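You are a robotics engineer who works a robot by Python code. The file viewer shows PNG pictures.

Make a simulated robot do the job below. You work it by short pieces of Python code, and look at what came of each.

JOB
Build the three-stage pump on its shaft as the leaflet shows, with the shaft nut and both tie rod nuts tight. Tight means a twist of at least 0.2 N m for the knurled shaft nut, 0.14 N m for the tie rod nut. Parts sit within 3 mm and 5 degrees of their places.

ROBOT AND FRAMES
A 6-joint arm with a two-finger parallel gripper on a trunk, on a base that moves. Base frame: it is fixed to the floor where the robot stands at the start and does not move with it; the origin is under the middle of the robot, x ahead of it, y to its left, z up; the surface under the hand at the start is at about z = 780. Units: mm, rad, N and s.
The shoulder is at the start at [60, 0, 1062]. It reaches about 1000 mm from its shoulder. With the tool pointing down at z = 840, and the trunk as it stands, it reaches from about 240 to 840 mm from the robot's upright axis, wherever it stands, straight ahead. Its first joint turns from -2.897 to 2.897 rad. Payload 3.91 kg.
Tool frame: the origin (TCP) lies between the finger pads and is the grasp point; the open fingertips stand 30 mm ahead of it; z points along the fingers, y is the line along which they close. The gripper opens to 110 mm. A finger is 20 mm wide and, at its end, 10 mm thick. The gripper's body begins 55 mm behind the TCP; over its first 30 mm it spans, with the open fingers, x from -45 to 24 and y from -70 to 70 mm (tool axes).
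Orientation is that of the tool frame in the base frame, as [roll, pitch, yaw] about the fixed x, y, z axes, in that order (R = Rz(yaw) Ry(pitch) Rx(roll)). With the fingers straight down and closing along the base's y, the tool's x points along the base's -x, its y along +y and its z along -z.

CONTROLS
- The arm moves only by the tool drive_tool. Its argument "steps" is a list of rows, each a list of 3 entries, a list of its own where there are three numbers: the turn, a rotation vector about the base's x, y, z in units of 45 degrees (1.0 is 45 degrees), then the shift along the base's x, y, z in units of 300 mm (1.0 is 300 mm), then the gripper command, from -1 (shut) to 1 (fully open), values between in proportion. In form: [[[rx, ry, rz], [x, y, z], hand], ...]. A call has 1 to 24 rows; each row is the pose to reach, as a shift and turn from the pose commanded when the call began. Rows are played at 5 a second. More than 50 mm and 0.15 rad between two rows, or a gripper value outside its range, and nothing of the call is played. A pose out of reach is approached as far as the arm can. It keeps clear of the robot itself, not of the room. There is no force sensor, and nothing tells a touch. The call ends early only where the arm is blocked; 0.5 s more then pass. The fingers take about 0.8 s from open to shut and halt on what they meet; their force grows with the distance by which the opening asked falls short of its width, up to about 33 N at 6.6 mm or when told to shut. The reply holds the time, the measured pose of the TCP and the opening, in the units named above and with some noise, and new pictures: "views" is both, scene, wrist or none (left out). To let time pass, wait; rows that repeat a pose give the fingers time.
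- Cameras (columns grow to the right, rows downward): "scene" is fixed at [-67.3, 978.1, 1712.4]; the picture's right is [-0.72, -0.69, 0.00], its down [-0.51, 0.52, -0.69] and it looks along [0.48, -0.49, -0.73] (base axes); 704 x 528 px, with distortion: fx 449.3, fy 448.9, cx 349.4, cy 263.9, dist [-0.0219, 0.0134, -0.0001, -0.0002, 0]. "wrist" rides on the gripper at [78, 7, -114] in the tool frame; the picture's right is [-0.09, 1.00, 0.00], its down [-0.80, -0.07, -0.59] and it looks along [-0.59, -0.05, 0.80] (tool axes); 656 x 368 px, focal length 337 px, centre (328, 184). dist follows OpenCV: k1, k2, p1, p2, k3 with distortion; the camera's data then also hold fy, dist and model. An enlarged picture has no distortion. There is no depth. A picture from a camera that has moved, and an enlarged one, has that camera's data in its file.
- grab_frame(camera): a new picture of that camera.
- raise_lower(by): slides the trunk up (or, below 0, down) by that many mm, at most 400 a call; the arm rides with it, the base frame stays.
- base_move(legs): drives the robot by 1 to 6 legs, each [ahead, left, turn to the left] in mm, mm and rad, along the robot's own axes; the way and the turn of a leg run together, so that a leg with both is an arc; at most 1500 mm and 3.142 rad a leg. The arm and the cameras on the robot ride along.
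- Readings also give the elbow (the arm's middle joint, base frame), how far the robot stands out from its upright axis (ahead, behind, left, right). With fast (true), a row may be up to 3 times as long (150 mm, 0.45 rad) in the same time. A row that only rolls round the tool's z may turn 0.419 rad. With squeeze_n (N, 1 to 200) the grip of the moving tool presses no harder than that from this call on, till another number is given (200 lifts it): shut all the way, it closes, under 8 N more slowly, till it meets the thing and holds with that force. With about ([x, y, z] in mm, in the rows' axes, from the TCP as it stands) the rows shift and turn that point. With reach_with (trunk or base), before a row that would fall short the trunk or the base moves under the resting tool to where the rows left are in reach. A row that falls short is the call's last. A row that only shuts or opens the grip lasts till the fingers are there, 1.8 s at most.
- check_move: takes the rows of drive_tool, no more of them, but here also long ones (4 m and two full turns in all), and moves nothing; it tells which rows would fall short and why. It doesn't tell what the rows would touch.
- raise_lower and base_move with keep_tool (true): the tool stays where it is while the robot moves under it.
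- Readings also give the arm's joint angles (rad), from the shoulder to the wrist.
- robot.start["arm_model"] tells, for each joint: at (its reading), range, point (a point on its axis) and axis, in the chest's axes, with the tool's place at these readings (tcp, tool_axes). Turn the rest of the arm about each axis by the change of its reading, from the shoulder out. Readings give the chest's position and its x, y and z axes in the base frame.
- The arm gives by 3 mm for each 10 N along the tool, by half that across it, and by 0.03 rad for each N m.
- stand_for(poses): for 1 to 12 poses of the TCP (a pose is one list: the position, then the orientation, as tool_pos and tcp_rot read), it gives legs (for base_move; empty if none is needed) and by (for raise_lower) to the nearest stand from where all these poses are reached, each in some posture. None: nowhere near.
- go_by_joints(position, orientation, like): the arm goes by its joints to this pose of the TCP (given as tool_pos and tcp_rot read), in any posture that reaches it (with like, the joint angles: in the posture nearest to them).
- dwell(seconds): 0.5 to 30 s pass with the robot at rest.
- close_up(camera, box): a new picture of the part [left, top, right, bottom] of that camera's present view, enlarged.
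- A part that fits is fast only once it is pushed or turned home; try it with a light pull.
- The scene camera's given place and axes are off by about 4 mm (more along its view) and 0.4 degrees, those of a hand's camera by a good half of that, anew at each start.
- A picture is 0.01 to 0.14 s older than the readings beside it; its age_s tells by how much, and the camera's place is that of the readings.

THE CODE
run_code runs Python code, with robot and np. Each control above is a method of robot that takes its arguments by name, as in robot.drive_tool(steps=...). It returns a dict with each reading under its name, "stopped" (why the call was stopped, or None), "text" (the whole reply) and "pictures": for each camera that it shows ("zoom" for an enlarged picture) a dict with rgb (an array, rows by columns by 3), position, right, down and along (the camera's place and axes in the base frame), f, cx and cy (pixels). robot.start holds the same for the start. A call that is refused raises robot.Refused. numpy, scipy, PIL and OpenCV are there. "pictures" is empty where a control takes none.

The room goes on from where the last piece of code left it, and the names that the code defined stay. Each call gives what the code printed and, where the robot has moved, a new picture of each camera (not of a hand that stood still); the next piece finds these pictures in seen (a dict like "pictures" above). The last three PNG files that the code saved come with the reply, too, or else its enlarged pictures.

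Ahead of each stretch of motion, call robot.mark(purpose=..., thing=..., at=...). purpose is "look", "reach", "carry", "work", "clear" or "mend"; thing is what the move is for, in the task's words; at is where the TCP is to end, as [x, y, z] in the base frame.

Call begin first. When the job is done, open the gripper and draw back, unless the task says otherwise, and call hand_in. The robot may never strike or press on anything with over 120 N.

Request:
begin()

```text
The code runs in /workdir/runs/start0.
clock: 0.0
tool_pos: [418.5, -271.7, 1191.2]
tcp_rot: [-3.14, 0.0, 3.141]
grip_width: 110.1
joint angles: [0.503, 0.328, 0.0, 1.358, 0.0, 1.454, -0.503]
elbow: [140.0, -44.1, 1484.9]
trunk travel left (down, up): [-477.0, 63.0]
robot x, y, heading: [-1.9, -1.4, -0.001]
stands out: [495.0, 280.0, 280.0, 341.0]
chest position: [2.5, -1.0, 1065.8]
chest axes: [[1.0, 0.0, -0.0006], [0.0, 1.0, 0.0007], [0.0006, -0.0007, 1.0]]
at 0 s; pictures: scene, wrist
```

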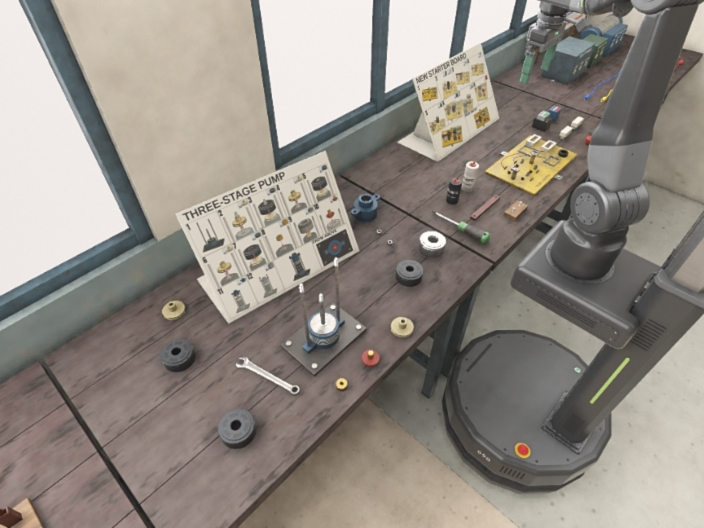

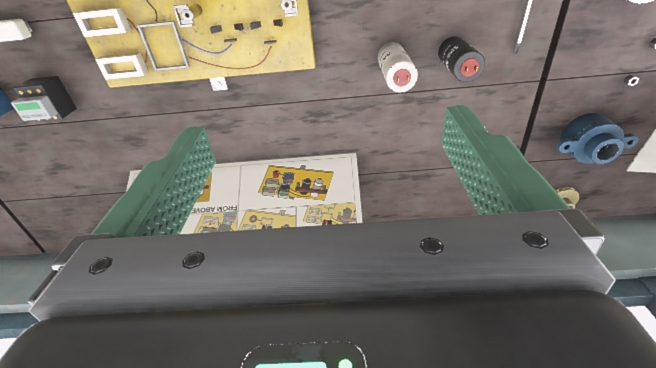

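```python
import json
from PIL import Image
print({k:(v if k not in('pictures','text') else '') for k,v in robot.start.items()})
print(robot.start['text'])
def save(p,name):
    Image.fromarray(np.asarray(p['rgb']).astype(np.uint8)).save(name)
r=robot.close_up(camera='scene',box=[170,140,370,330])
print(r['text']); p=r['pictures']['zoom']; print({k:v for k,v in p.items() if k!='rgb'}, p['rgb'].shape)
save(p,'a.png')
```

```text
{'stopped': None, 'text': '', 'clock': 0.0, 'tool_pos': [418.5, -271.7, 1191.2], 'tcp_rot': [-3.14, 0.0, 3.141], 'grip_width': 110.1, 'joint angles': [0.503, 0.328, 0.0, 1.358, 0.0, 1.454, -0.503], 'elbow': [140.0, -44.1, 1484.9], 'trunk travel left (down, up)': [-477.0, 63.0], 'robot x, y, heading': [-1.9, -1.4, -0.001], 'stands out': [495.0, 280.0, 280.0, 341.0], 'chest position': [2.5, -1.0, 1065.8], 'chest axes': [[1.0, 0.0, -0.0006], [0.0, 1.0, 0.0007], [0.0006, -0.0007, 1.0]], 'pictures': '', 'arm_model': {'at': [0.50231, 0.3283, 0.0, 1.35856, 0.0, 1.45456, -0.50213], 'range': [[-2.86234, 2.86234], [-1.46608, 2.05949], [0.0, 0.0], [0.03491, 2.6529], [-2.86234, 2.86234], [-2.00713, 2.00713], [-3.00197, 3.00197]], 'point': [[59.5, 0.6, -182.8], [59.4, 0.7, -2.8], [95.8, -19.2, 119.3], [139.2, -43.0, 420.4], [234.5, -95.3, 357.5], [416.3, -269.4, 329.3], [416.3, -269.5, 259.3]], 'axis': [[0.0006, -0.0007, -1.0], [0.4814, 0.8765, -0.0003], [0.0, 0.0, 0.0], [0.4814, 0.8765, -0.0003], [0.8707, -0.4782, -0.1151], [0.4814, 0.8765, -0.0004], [0.0005, -0.0007, -1.0]], 'slides': [False, False, False, False, False, False, False], 'tcp': [416.4, -269.6, 124.3], 'tool_axes': [[-1.0, 0.0, -0.0005], [0.0, 1.0, -0.0007], [0.0005, -0.0007, -1.0]]}}
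clock: 0.0
tool_pos: [418.5, -271.7, 1191.2]
tcp_rot: [-3.14, 0.0, 3.141]
grip_width: 110.1
joint angles: [0.503, 0.328, 0.0, 1.358, 0.0, 1.454, -0.503]
elbow: [140.0, -44.1, 1484.9]
trunk travel left (down, up): [-477.0, 63.0]
robot x, y, heading: [-1.9, -1.4, -0.001]
stands out: [495.0, 280.0, 280.0, 341.0]
chest position: [2.5, -1.0, 1065.8]
chest axes: [[1.0, 0.0, -0.0006], [0.0, 1.0, 0.0007], [0.0006, -0.0007, 1.0]]
2.75 times; it has an f, cx and cy of its own
{'position': array([ -67.3,  978.1, 1712.4]), 'right': array([-0.72 , -0.694,  0.   ]), 'down': array([-0.5053,  0.5242, -0.6855]), 'along': array([ 0.4757, -0.4936, -0.7281]), 'f': 1235.0, 'cx': 571.0, 'cy': 342.3, 'age_s': 0.092} (525, 704, 3)
at 0 s; pictures: a.png
```

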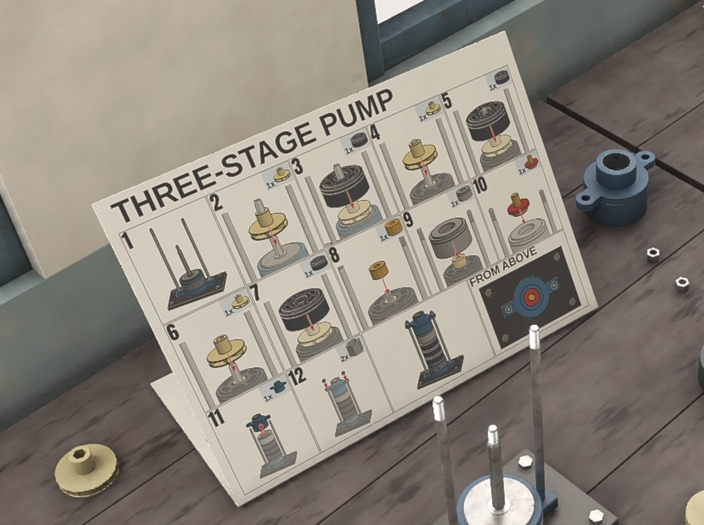

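```python
for n,b in zip('abc',[[195,175,300,255],[255,150,360,230],[205,235,310,315]]):
    r=robot.close_up(camera='scene',box=b); print(r['text']); p=r['pictures']['zoom']
    im=Image.fromarray(p['rgb']); im=im.resize((im.width*2,im.height*2),Image.LANCZOS); im.save(n+'.png')
```

```text
6.53 times; it has an f, cx and cy of its own
6.53 times; it has an f, cx and cy of its own
6.54 times; it has an f, cx and cy of its own
at 0 s; pictures: a.png, b.png, c.png
```

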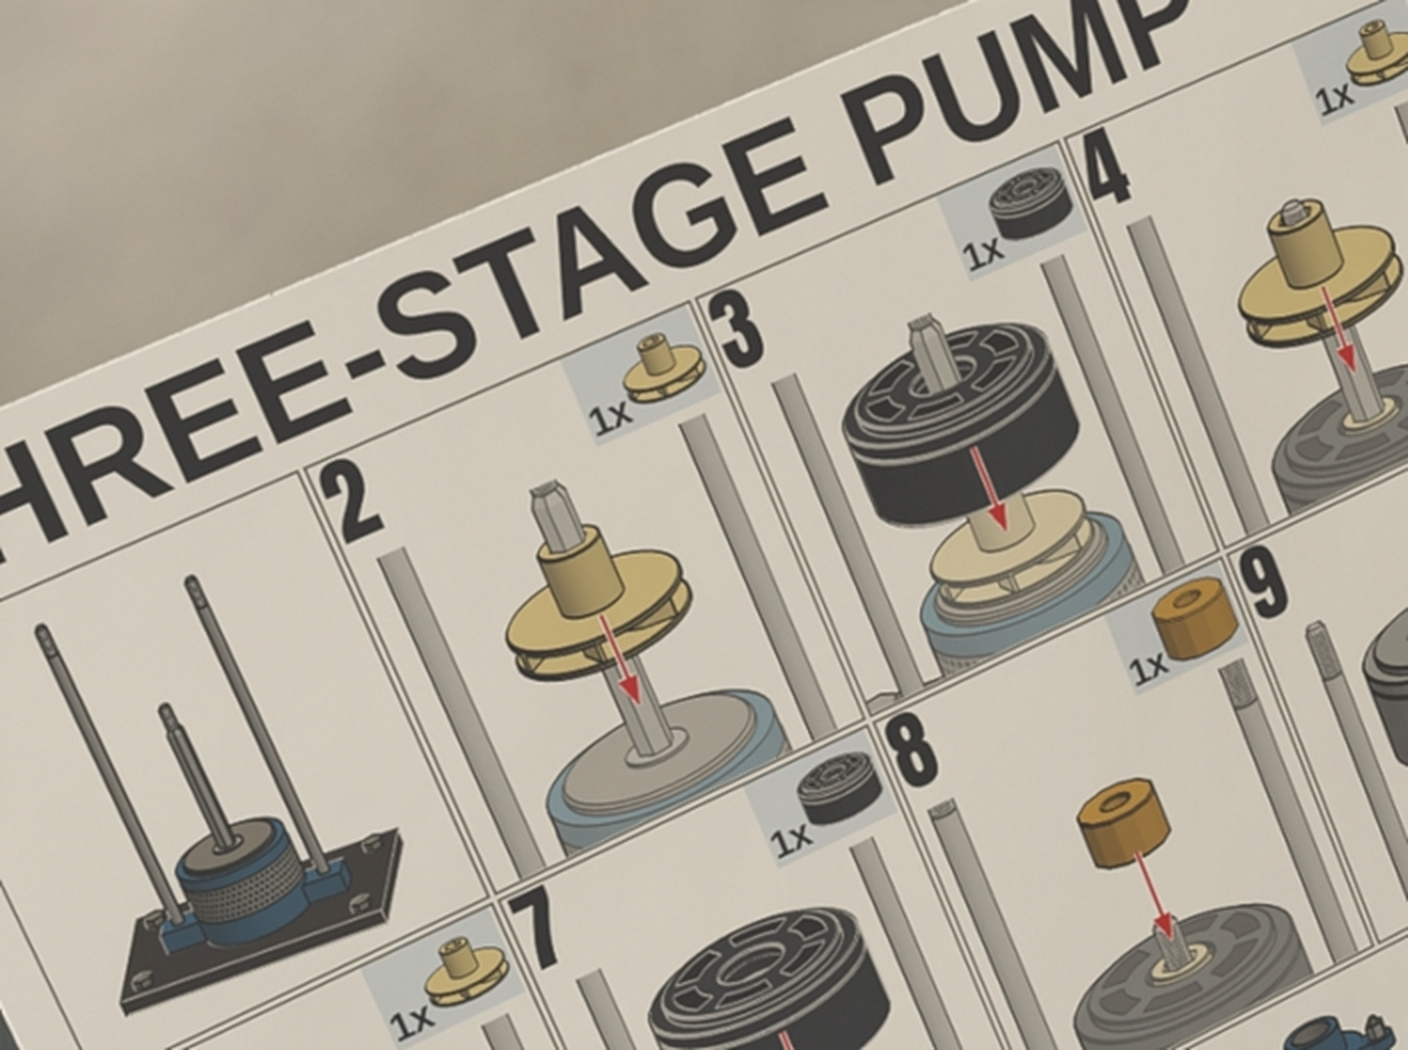

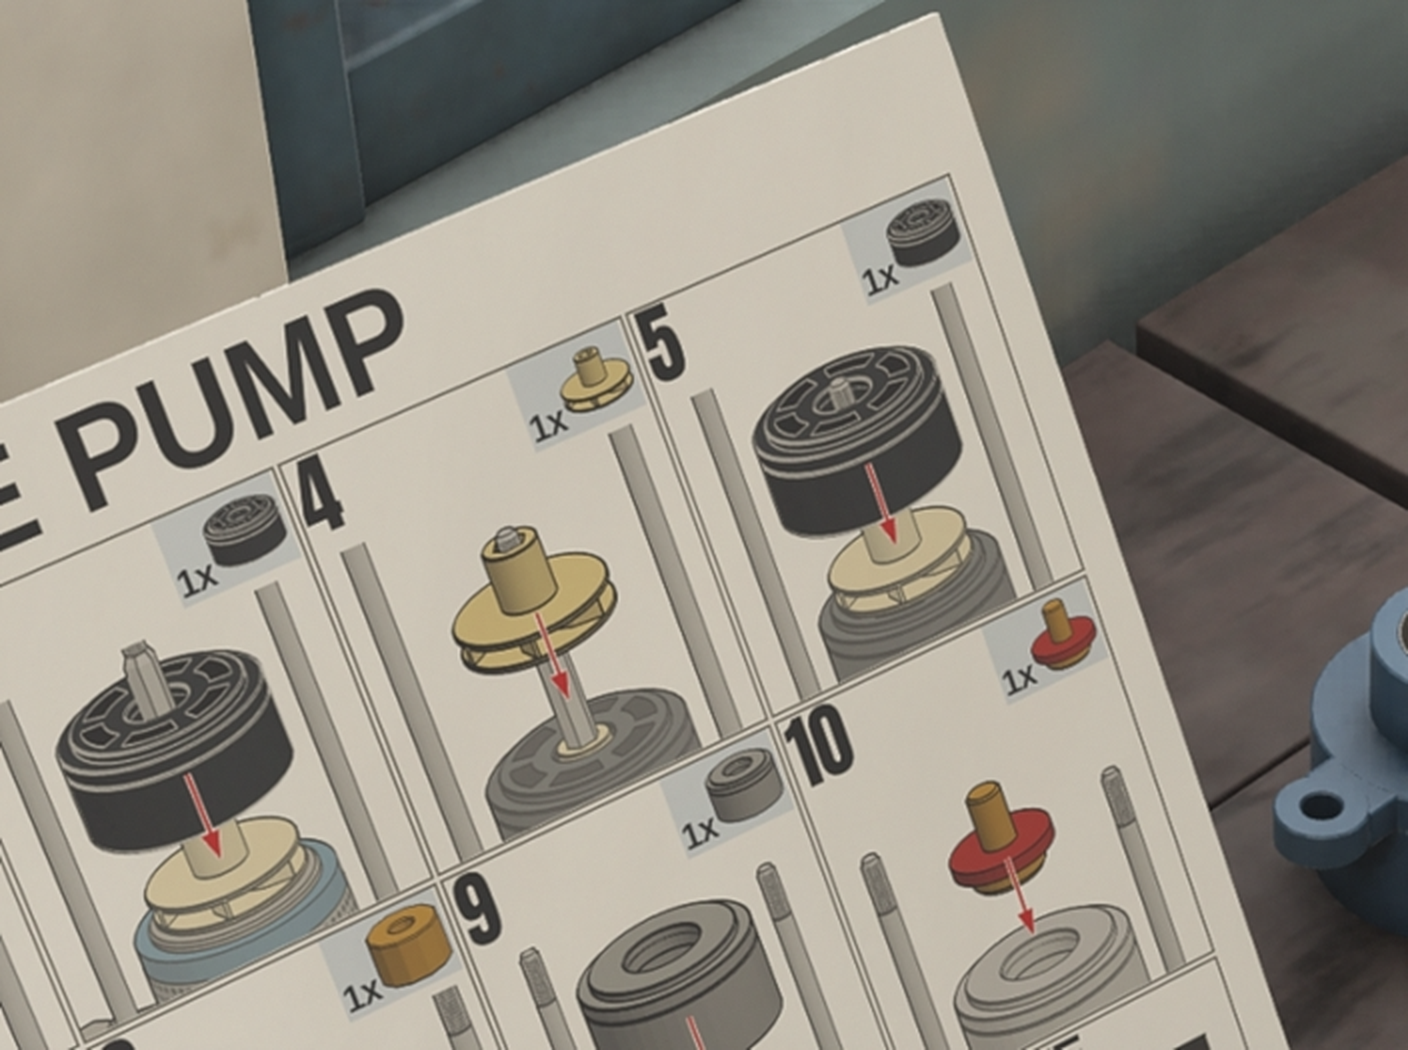

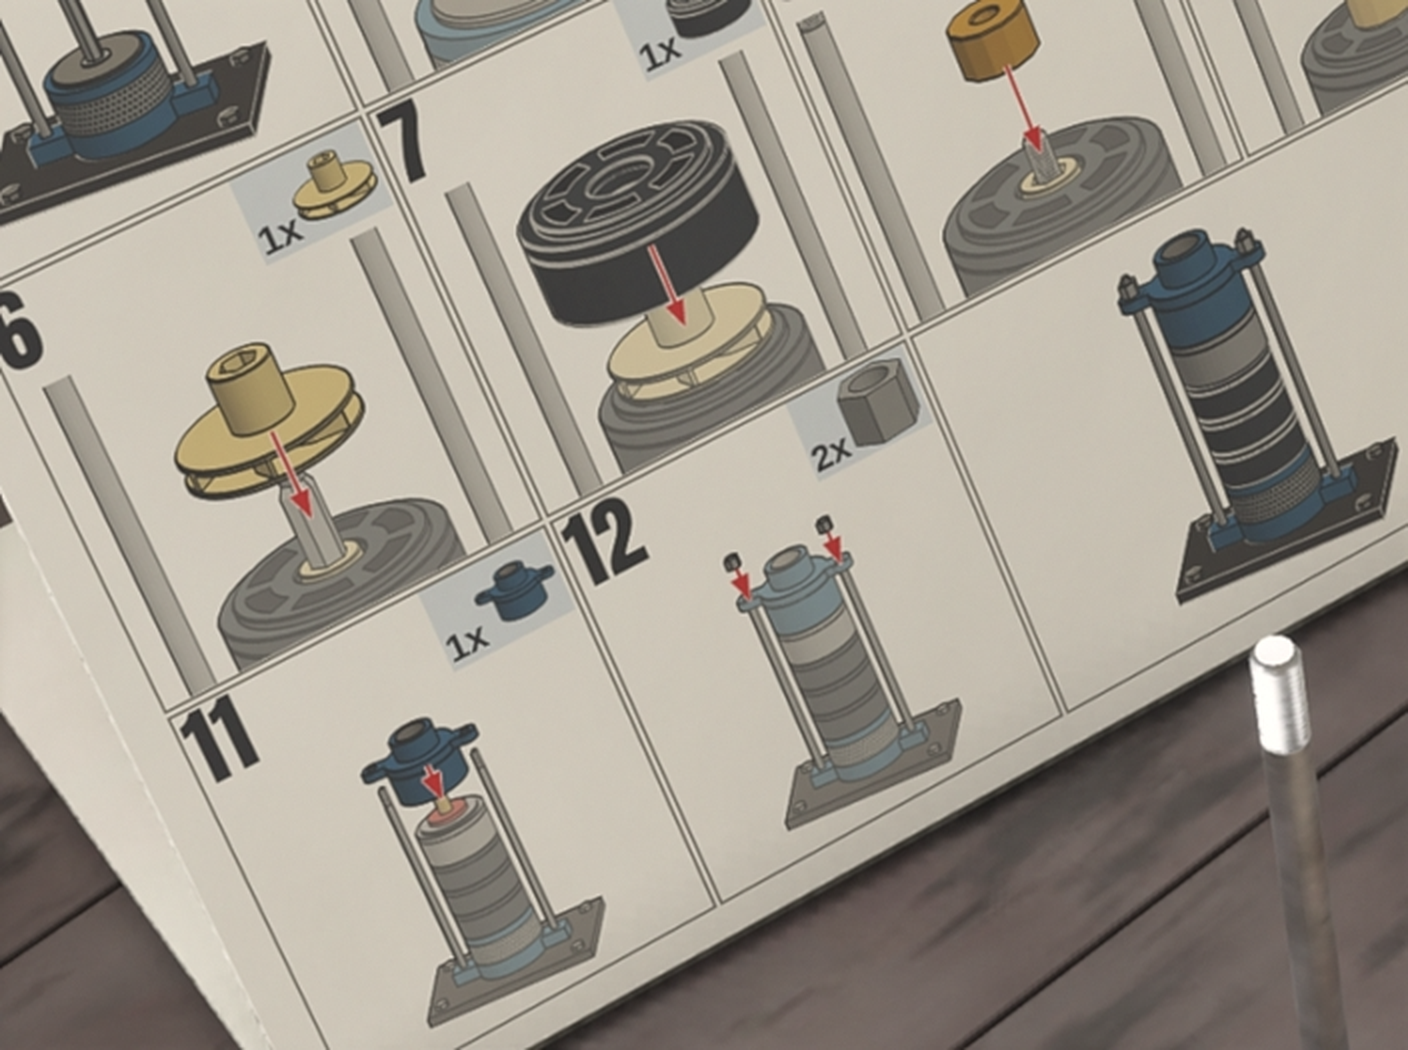

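```python
def zoom(cam,b,n,s=2):
    r=robot.close_up(camera=cam,box=b); p=r['pictures']['zoom']
    im=Image.fromarray(p['rgb']); im=im.resize((im.width*s,im.height*s),Image.LANCZOS); im.save(n+'.png'); 
    print(n,{k:(np.round(v,4).tolist() if hasattr(v,'shape') else v) for k,v in p.items() if k!='rgb'}, p['rgb'].shape)
    return p
Z={}
Z['leaf']=zoom('scene',[260,200,370,282],'a')
Z['base']=zoom('scene',[250,250,410,380],'b')
Z['r']=zoom('scene',[335,180,455,290],'c')
```

```text
a {'position': [-67.3, 978.1, 1712.4], 'right': [-0.72, -0.694, 0.0], 'down': [-0.5053, 0.5242, -0.6855], 'along': [0.4757, -0.4936, -0.7281], 'f': 2870.6, 'cx': 572.0, 'cy': 408.8, 'age_s': 0.092} (525, 704, 3)
b {'position': [-67.3, 978.1, 1712.4], 'right': [-0.72, -0.694, 0.0], 'down': [-0.5053, 0.5242, -0.6855], 'along': [0.4757, -0.4936, -0.7281], 'f': 1808.8, 'cx': 430.2, 'cy': 55.8, 'age_s': 0.092} (525, 704, 3)
c {'position': [-67.3, 978.1, 1712.4], 'right': [-0.72, -0.694, 0.0], 'down': [-0.5053, 0.5242, -0.6855], 'along': [0.4757, -0.4936, -0.7281], 'f': 2138.6, 'cx': 134.2, 'cy': 400.2, 'age_s': 0.092} (525, 704, 3)
at 0 s; pictures: a.png, b.png, c.png
```

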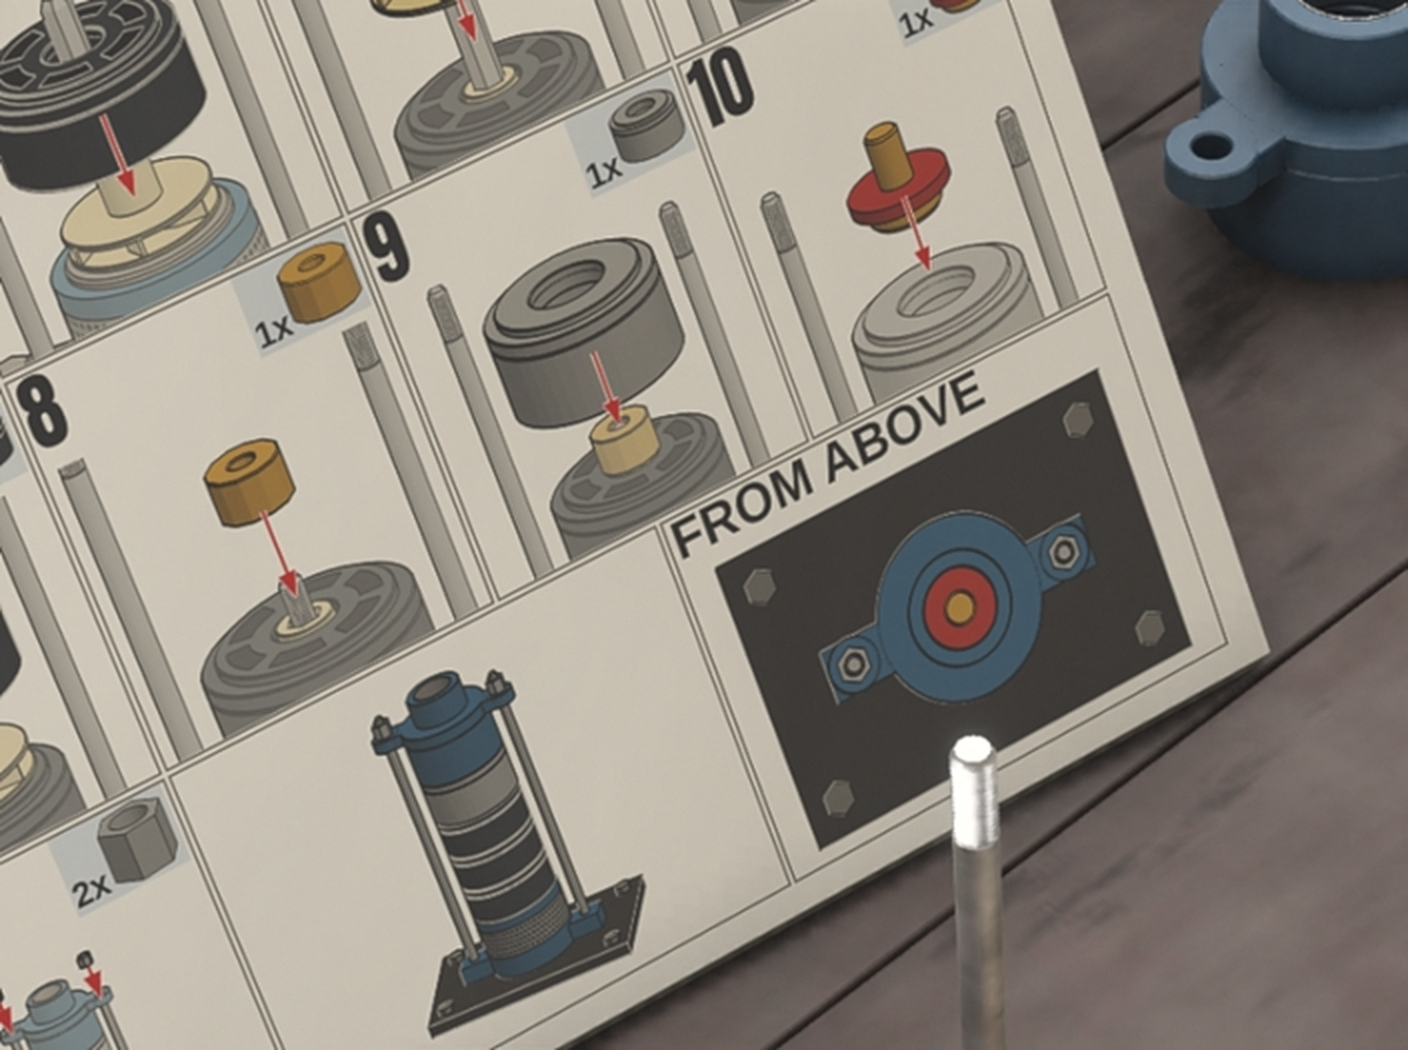

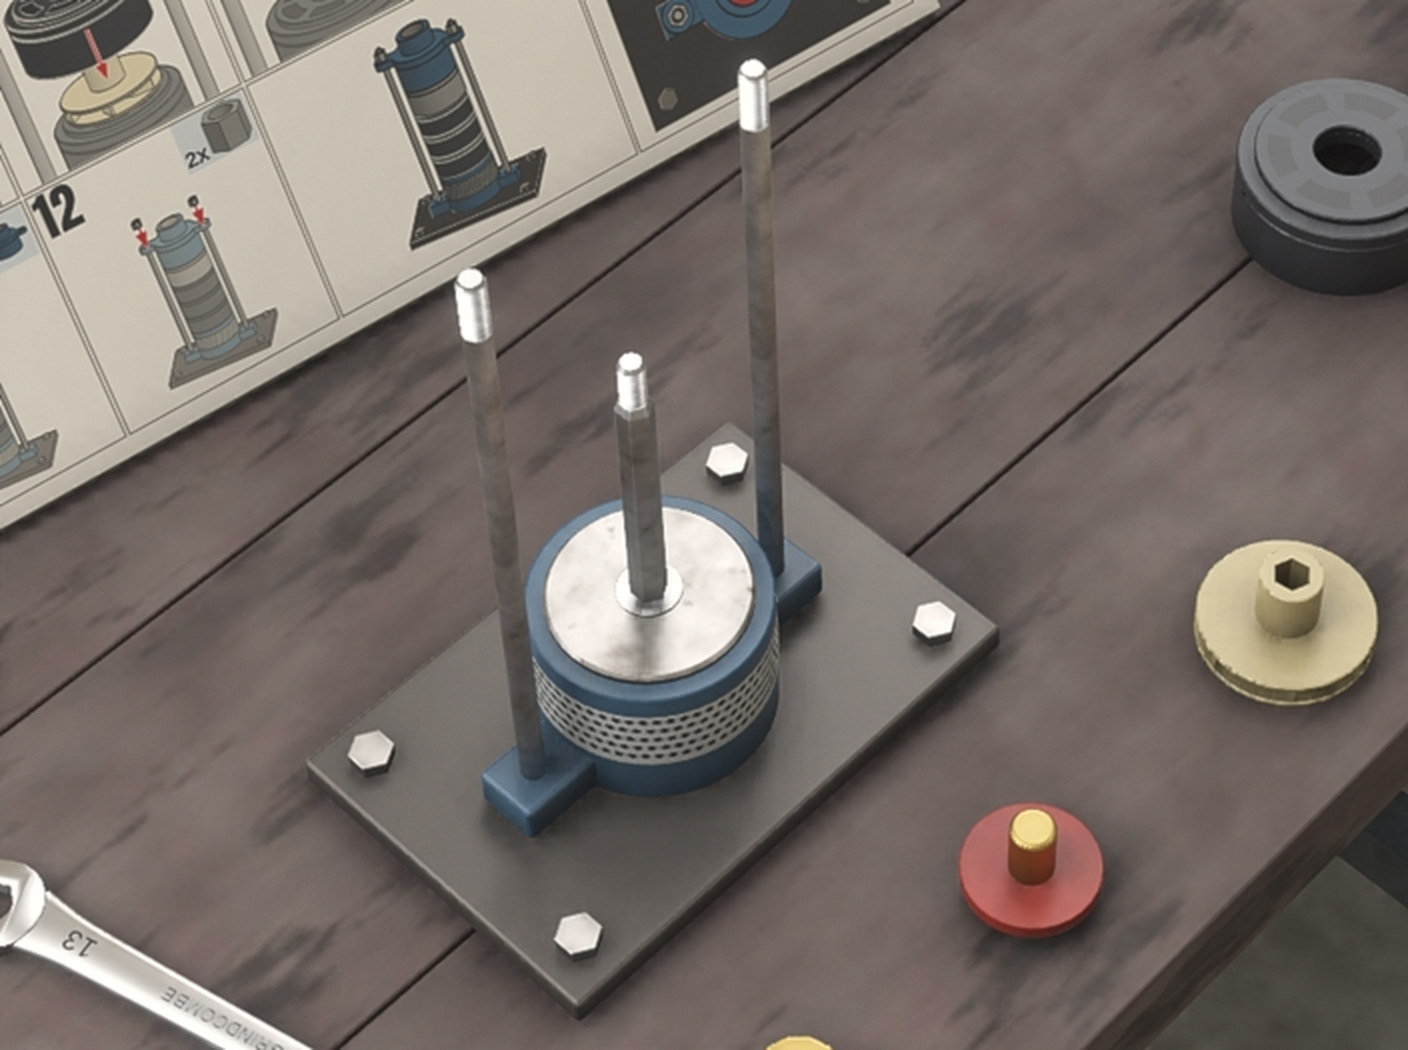

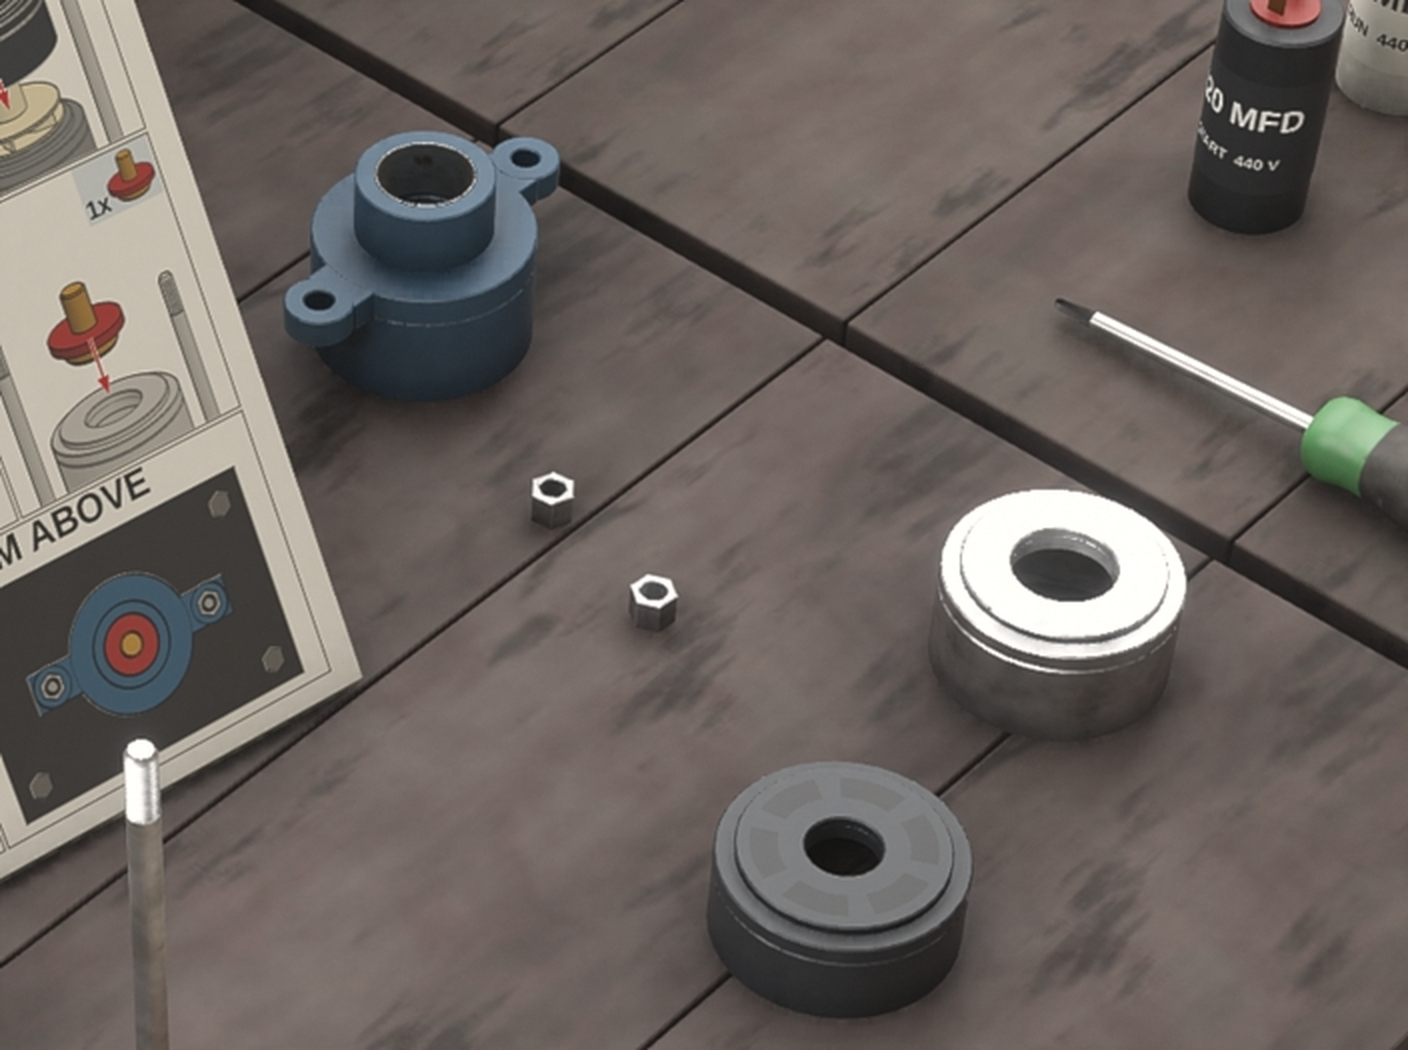

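```python
Z['l']=zoom('scene',[140,280,320,460],'a')
Z['n']=zoom('scene',[315,305,425,400],'b')
Z['w']=zoom('wrist',[500,60,656,240],'c')
```

```text
a {'position': [-67.3, 978.1, 1712.4], 'right': [-0.72, -0.694, 0.0], 'down': [-0.5053, 0.5242, -0.6855], 'along': [0.4757, -0.4936, -0.7281], 'f': 1299.0, 'cx': 699.1, 'cy': -46.7, 'age_s': 0.092} (525, 704, 3)
b {'position': [-67.3, 978.1, 1712.4], 'right': [-0.72, -0.694, 0.0], 'down': [-0.5053, 0.5242, -0.6855], 'along': [0.4757, -0.4936, -0.7281], 'f': 2470.1, 'cx': 238.5, 'cy': -226.1, 'age_s': 0.092} (525, 704, 3)
c {'position': [340.9, -264.0, 1304.9], 'right': [0.0884, 0.9961, -0.0002], 'down': [0.8015, -0.071, 0.5937], 'along': [0.5913, -0.0526, -0.8047], 'f': 688.1, 'cx': -14.6, 'cy': 253.5, 'age_s': 0.046} (368, 656, 3)
at 0 s; pictures: a.png, b.png, c.png
```

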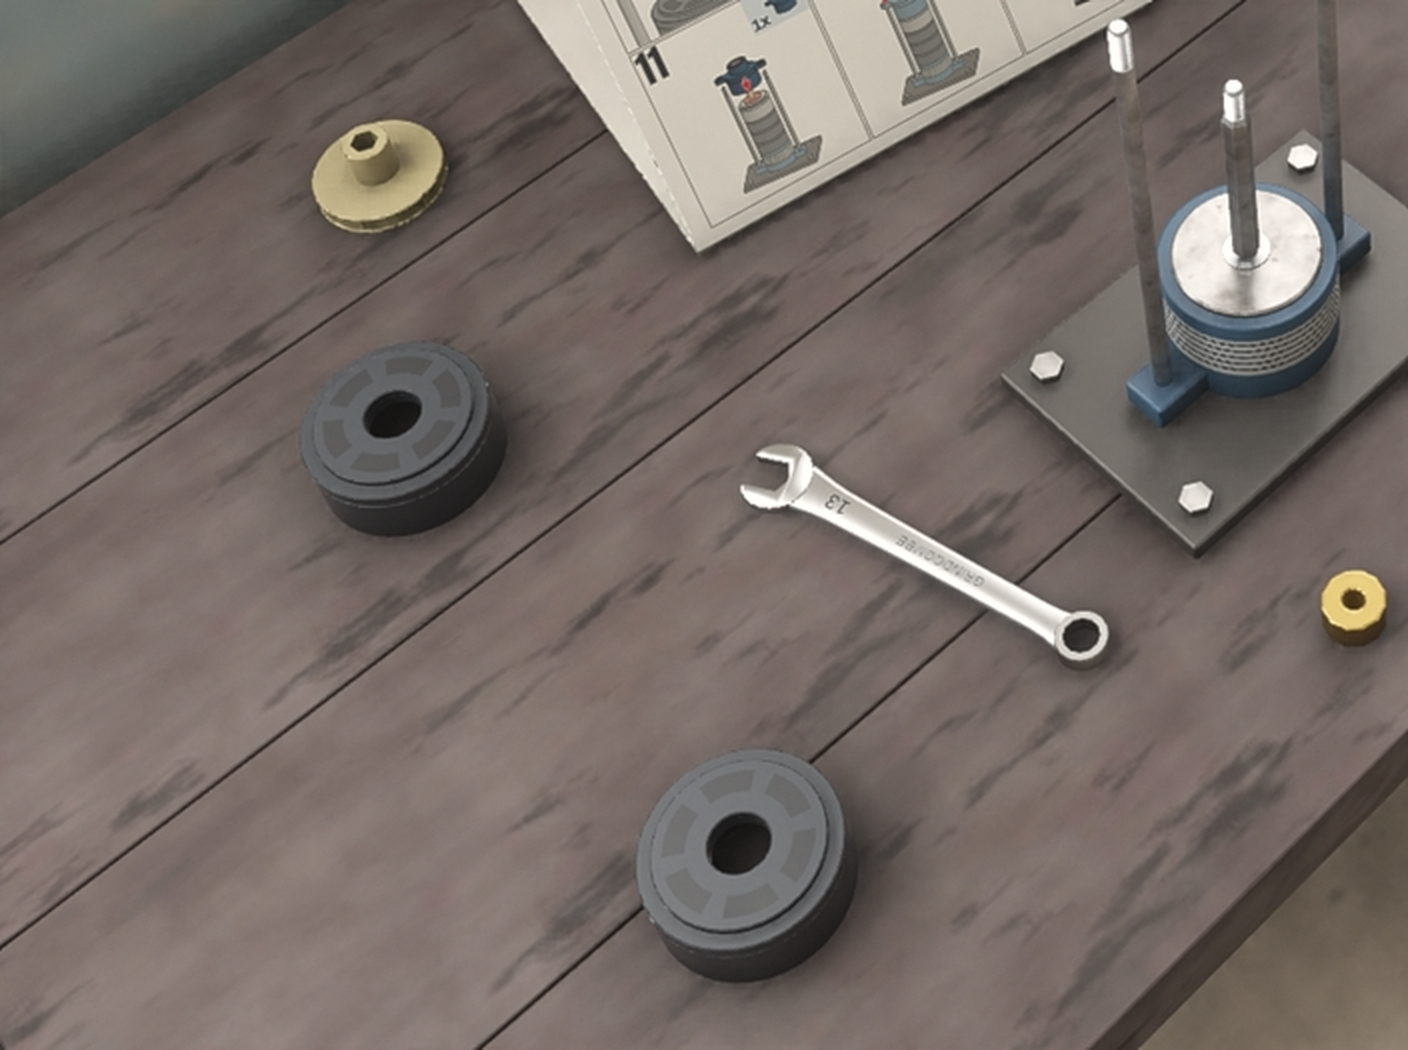

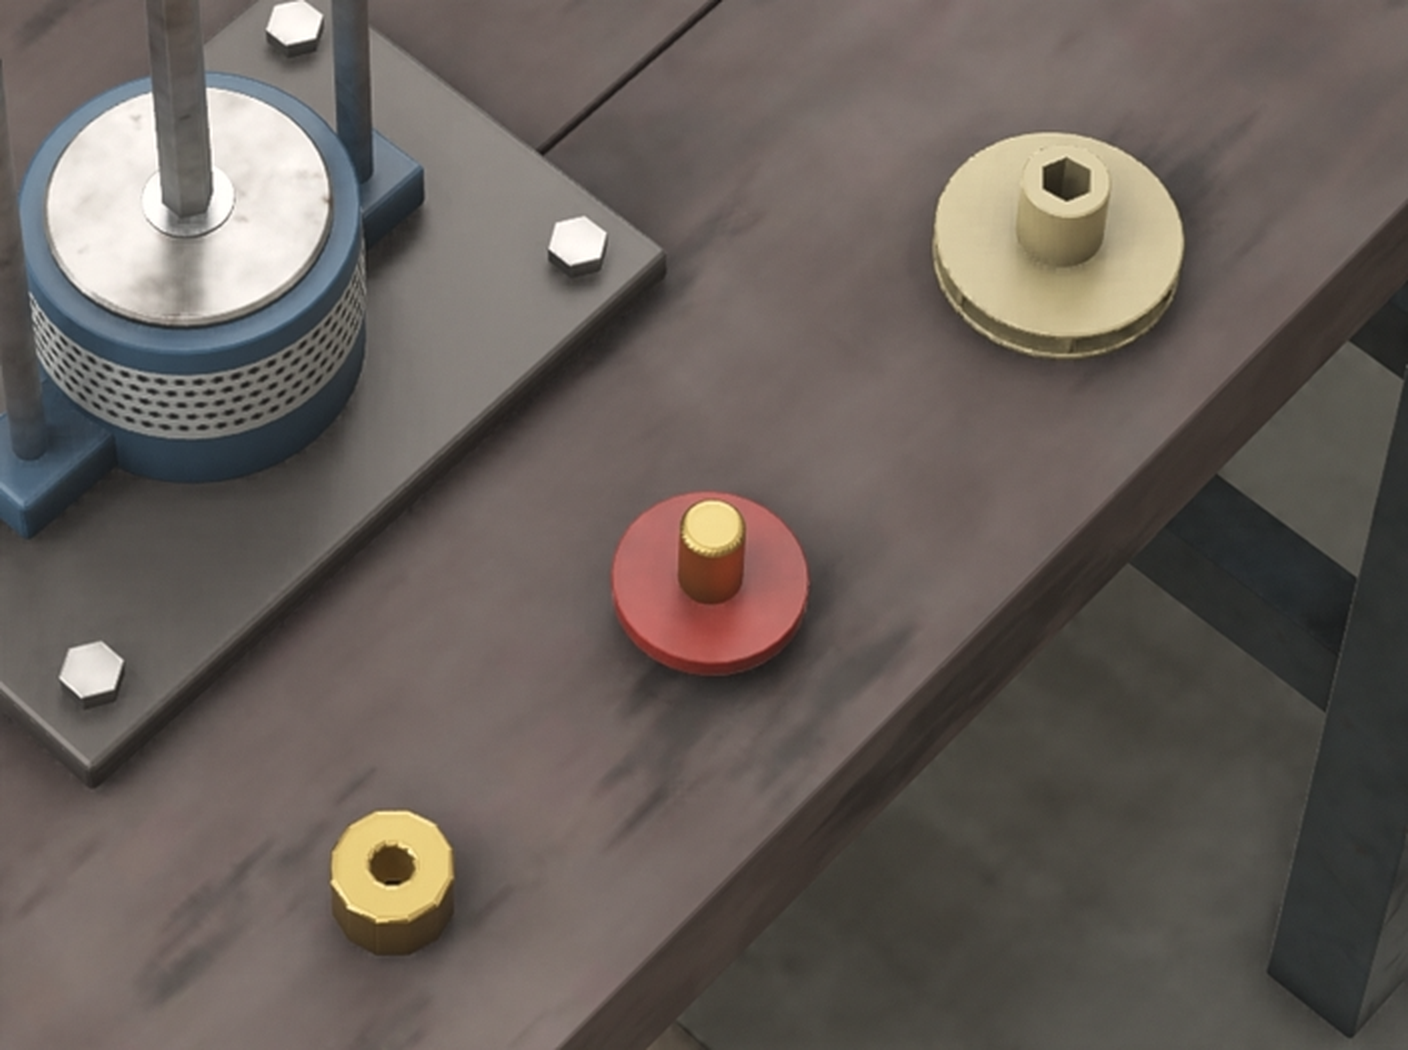

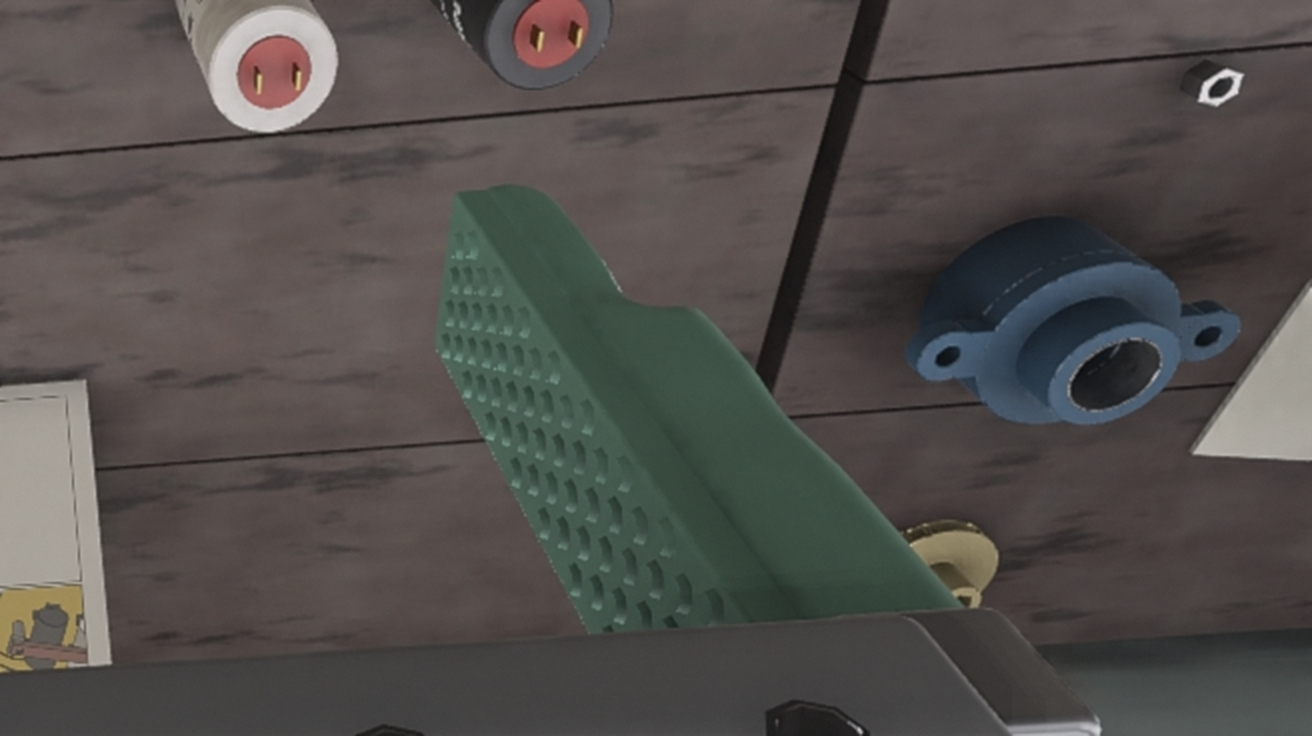

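```python
from scipy.spatial.transform import Rotation as Rot
import cv2
def ray(p,u,v,s=2):
    u=(u+0.5)/s-0.5; v=(v+0.5)/s-0.5
    d=np.array(p['along'])+np.array(p['right'])*(u-p['cx'])/p['f']+np.array(p['down'])*(v-p['cy'])/p['f']
    return np.array(p['position'],float),d/np.linalg.norm(d)
def onz(p,u,v,z,s=2):
    o,d=ray(p,u,v,s); return o+d*(z-o[2])/d[2]
def proj(p,X,s=2):
    X=np.atleast_2d(X)-np.array(p['position'])
    z=X@np.array(p['along'])
    u=p['cx']+p['f']*(X@np.array(p['right']))/z; v=p['cy']+p['f']*(X@np.array(p['down']))/z
    return np.stack([(u+.5)*s-.5,(v+.5)*s-.5],-1)
def tri(rays):
    A=np.zeros((3,3));b=np.zeros(3)
    for o,d in rays:
        M=np.eye(3)-np.outer(d,d);A+=M;b+=M@o
    X=np.linalg.solve(A,b)
    return X,[round(float(np.linalg.norm(np.cross(X-o,d))),2) for o,d in rays]
np.set_printoptions(precision=2,suppress=True,linewidth=160)
print('nut',tri([ray(Z['r'],553,488),ray(Z['w'],1220,87)]))
print('ear',tri([ray(Z['r'],318,300),ray(Z['w'],1209,336)]))
print('ear',tri([ray(Z['r'],526,158),ray(Z['w'],946,356)]))
print('headtop',tri([ray(Z['r'],425,174),ray(Z['w'],1116,374)]))
print('seam',tri([ray(Z['r'],826,339),ray(Z['w'],864,82)]))
for n,k,u,v,z in [('imp1','n',1066,178,808),('poppet','n',713,526,810),('snut','n',392,864,796),('plate c1','base',581,1003,788),('plate c2','base',998,630,788),('plate c3','base',308,765,788),('plate c4','base',730,424,788),
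  ('rodLbase','base',532,771,802),('rodRbase','base',771,566,802),('shaftbase','base',649,590,835),
  ('dif1','r',843,846,812),('seat','r',1064,564,818),('nut2','r',654,591,792),('dif2','l',739,843,812),('dif3','l',392,413,812),('imp2','l',364,141,808),('imp3','w',962,598,808),
  ('leaflet1','l',700,250,780),('leaflet2','r',361,677,780),('leafback','w',1195,453,780),('wr','l',1082,633,785),('wr','l',775,476,785),('edge','n',1407,205,780),('edge','n',550,1049,780)]:
    print(n,onz(Z[k],u,v,z))
```

```text
nut (array([564.26, 191.95, 790.15]), [0.66, 0.66])
ear (array([655.51, 204.69, 822.  ]), [0.77, 0.77])
ear (array([656.07, 103.37, 821.63]), [0.86, 0.86])
headtop (array([655.51, 154.59, 844.35]), [0.92, 0.92])
seam (array([554.96,  63.9 , 778.78]), [0.66, 0.66])
imp1 [293.72 413.09 808.  ]
poppet [289.34 536.24 810.  ]
snut [288.51 633.97 796.  ]
plate c1 [352.14 657.77 788.  ]
plate c2 [353.45 480.39 788.  ]
plate c3 [469.39 660.22 788.  ]
plate c4 [470.74 481.03 788.  ]
rodLbase [412.07 620.51 802.  ]
rodRbase [413.77 518.96 802.  ]
shaftbase [416.19 566.87 835.  ]
dif1 [390.33 266.4  812.  ]
seat [412.01 133.58 818.  ]
nut2 [510.12 207.   792.  ]
dif2 [372.72 859.4  812.  ]
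dif3 [618.56 849.97 812.  ]
imp2 [753.67 783.43 808.  ]
imp3 [800.06 164.12 808.  ]
leaflet1 [619.14 707.27 780.  ]
leaflet2 [557.82 288.61 780.  ]
leafback [745.27 265.68 780.  ]
wr [358.55 713.35 785.  ]
wr [500.73 754.01 785.  ]
edge [243.49 347.   780.  ]
edge [243.03 635.   780.  ]
at 0 s; pictures: none, as the robot has not moved
```

```python
Z['g']=zoom('scene',[490,0,610,90],'a')
Z['leg']=zoom('scene',[360,250,640,500],'b')
Z['p']=zoom('scene',[262,252,392,350],'c')
```

```text
a {'position': [-67.3, 978.1, 1712.4], 'right': [-0.72, -0.694, 0.0], 'down': [-0.5053, 0.5242, -0.6855], 'along': [0.4757, -0.4936, -0.7281], 'f': 2573.6, 'cx': -806.1, 'cy': 1526.1, 'age_s': 0.092} (525, 704, 3)
b {'position': [-67.3, 978.1, 1712.4], 'right': [-0.72, -0.694, 0.0], 'down': [-0.5053, 0.5242, -0.6855], 'along': [0.4757, -0.4936, -0.7281], 'f': 934.0, 'cx': 36.0, 'cy': 28.9, 'age_s': 0.092} (525, 704, 3)
c {'position': [-67.3, 978.1, 1712.4], 'right': [-0.72, -0.694, 0.0], 'down': [-0.5053, 0.5242, -0.6855], 'along': [0.4757, -0.4936, -0.7281], 'f': 2400.2, 'cx': 471.7, 'cy': 63.7, 'age_s': 0.092} (525, 704, 3)
at 0 s; pictures: a.png, b.png, c.png
```

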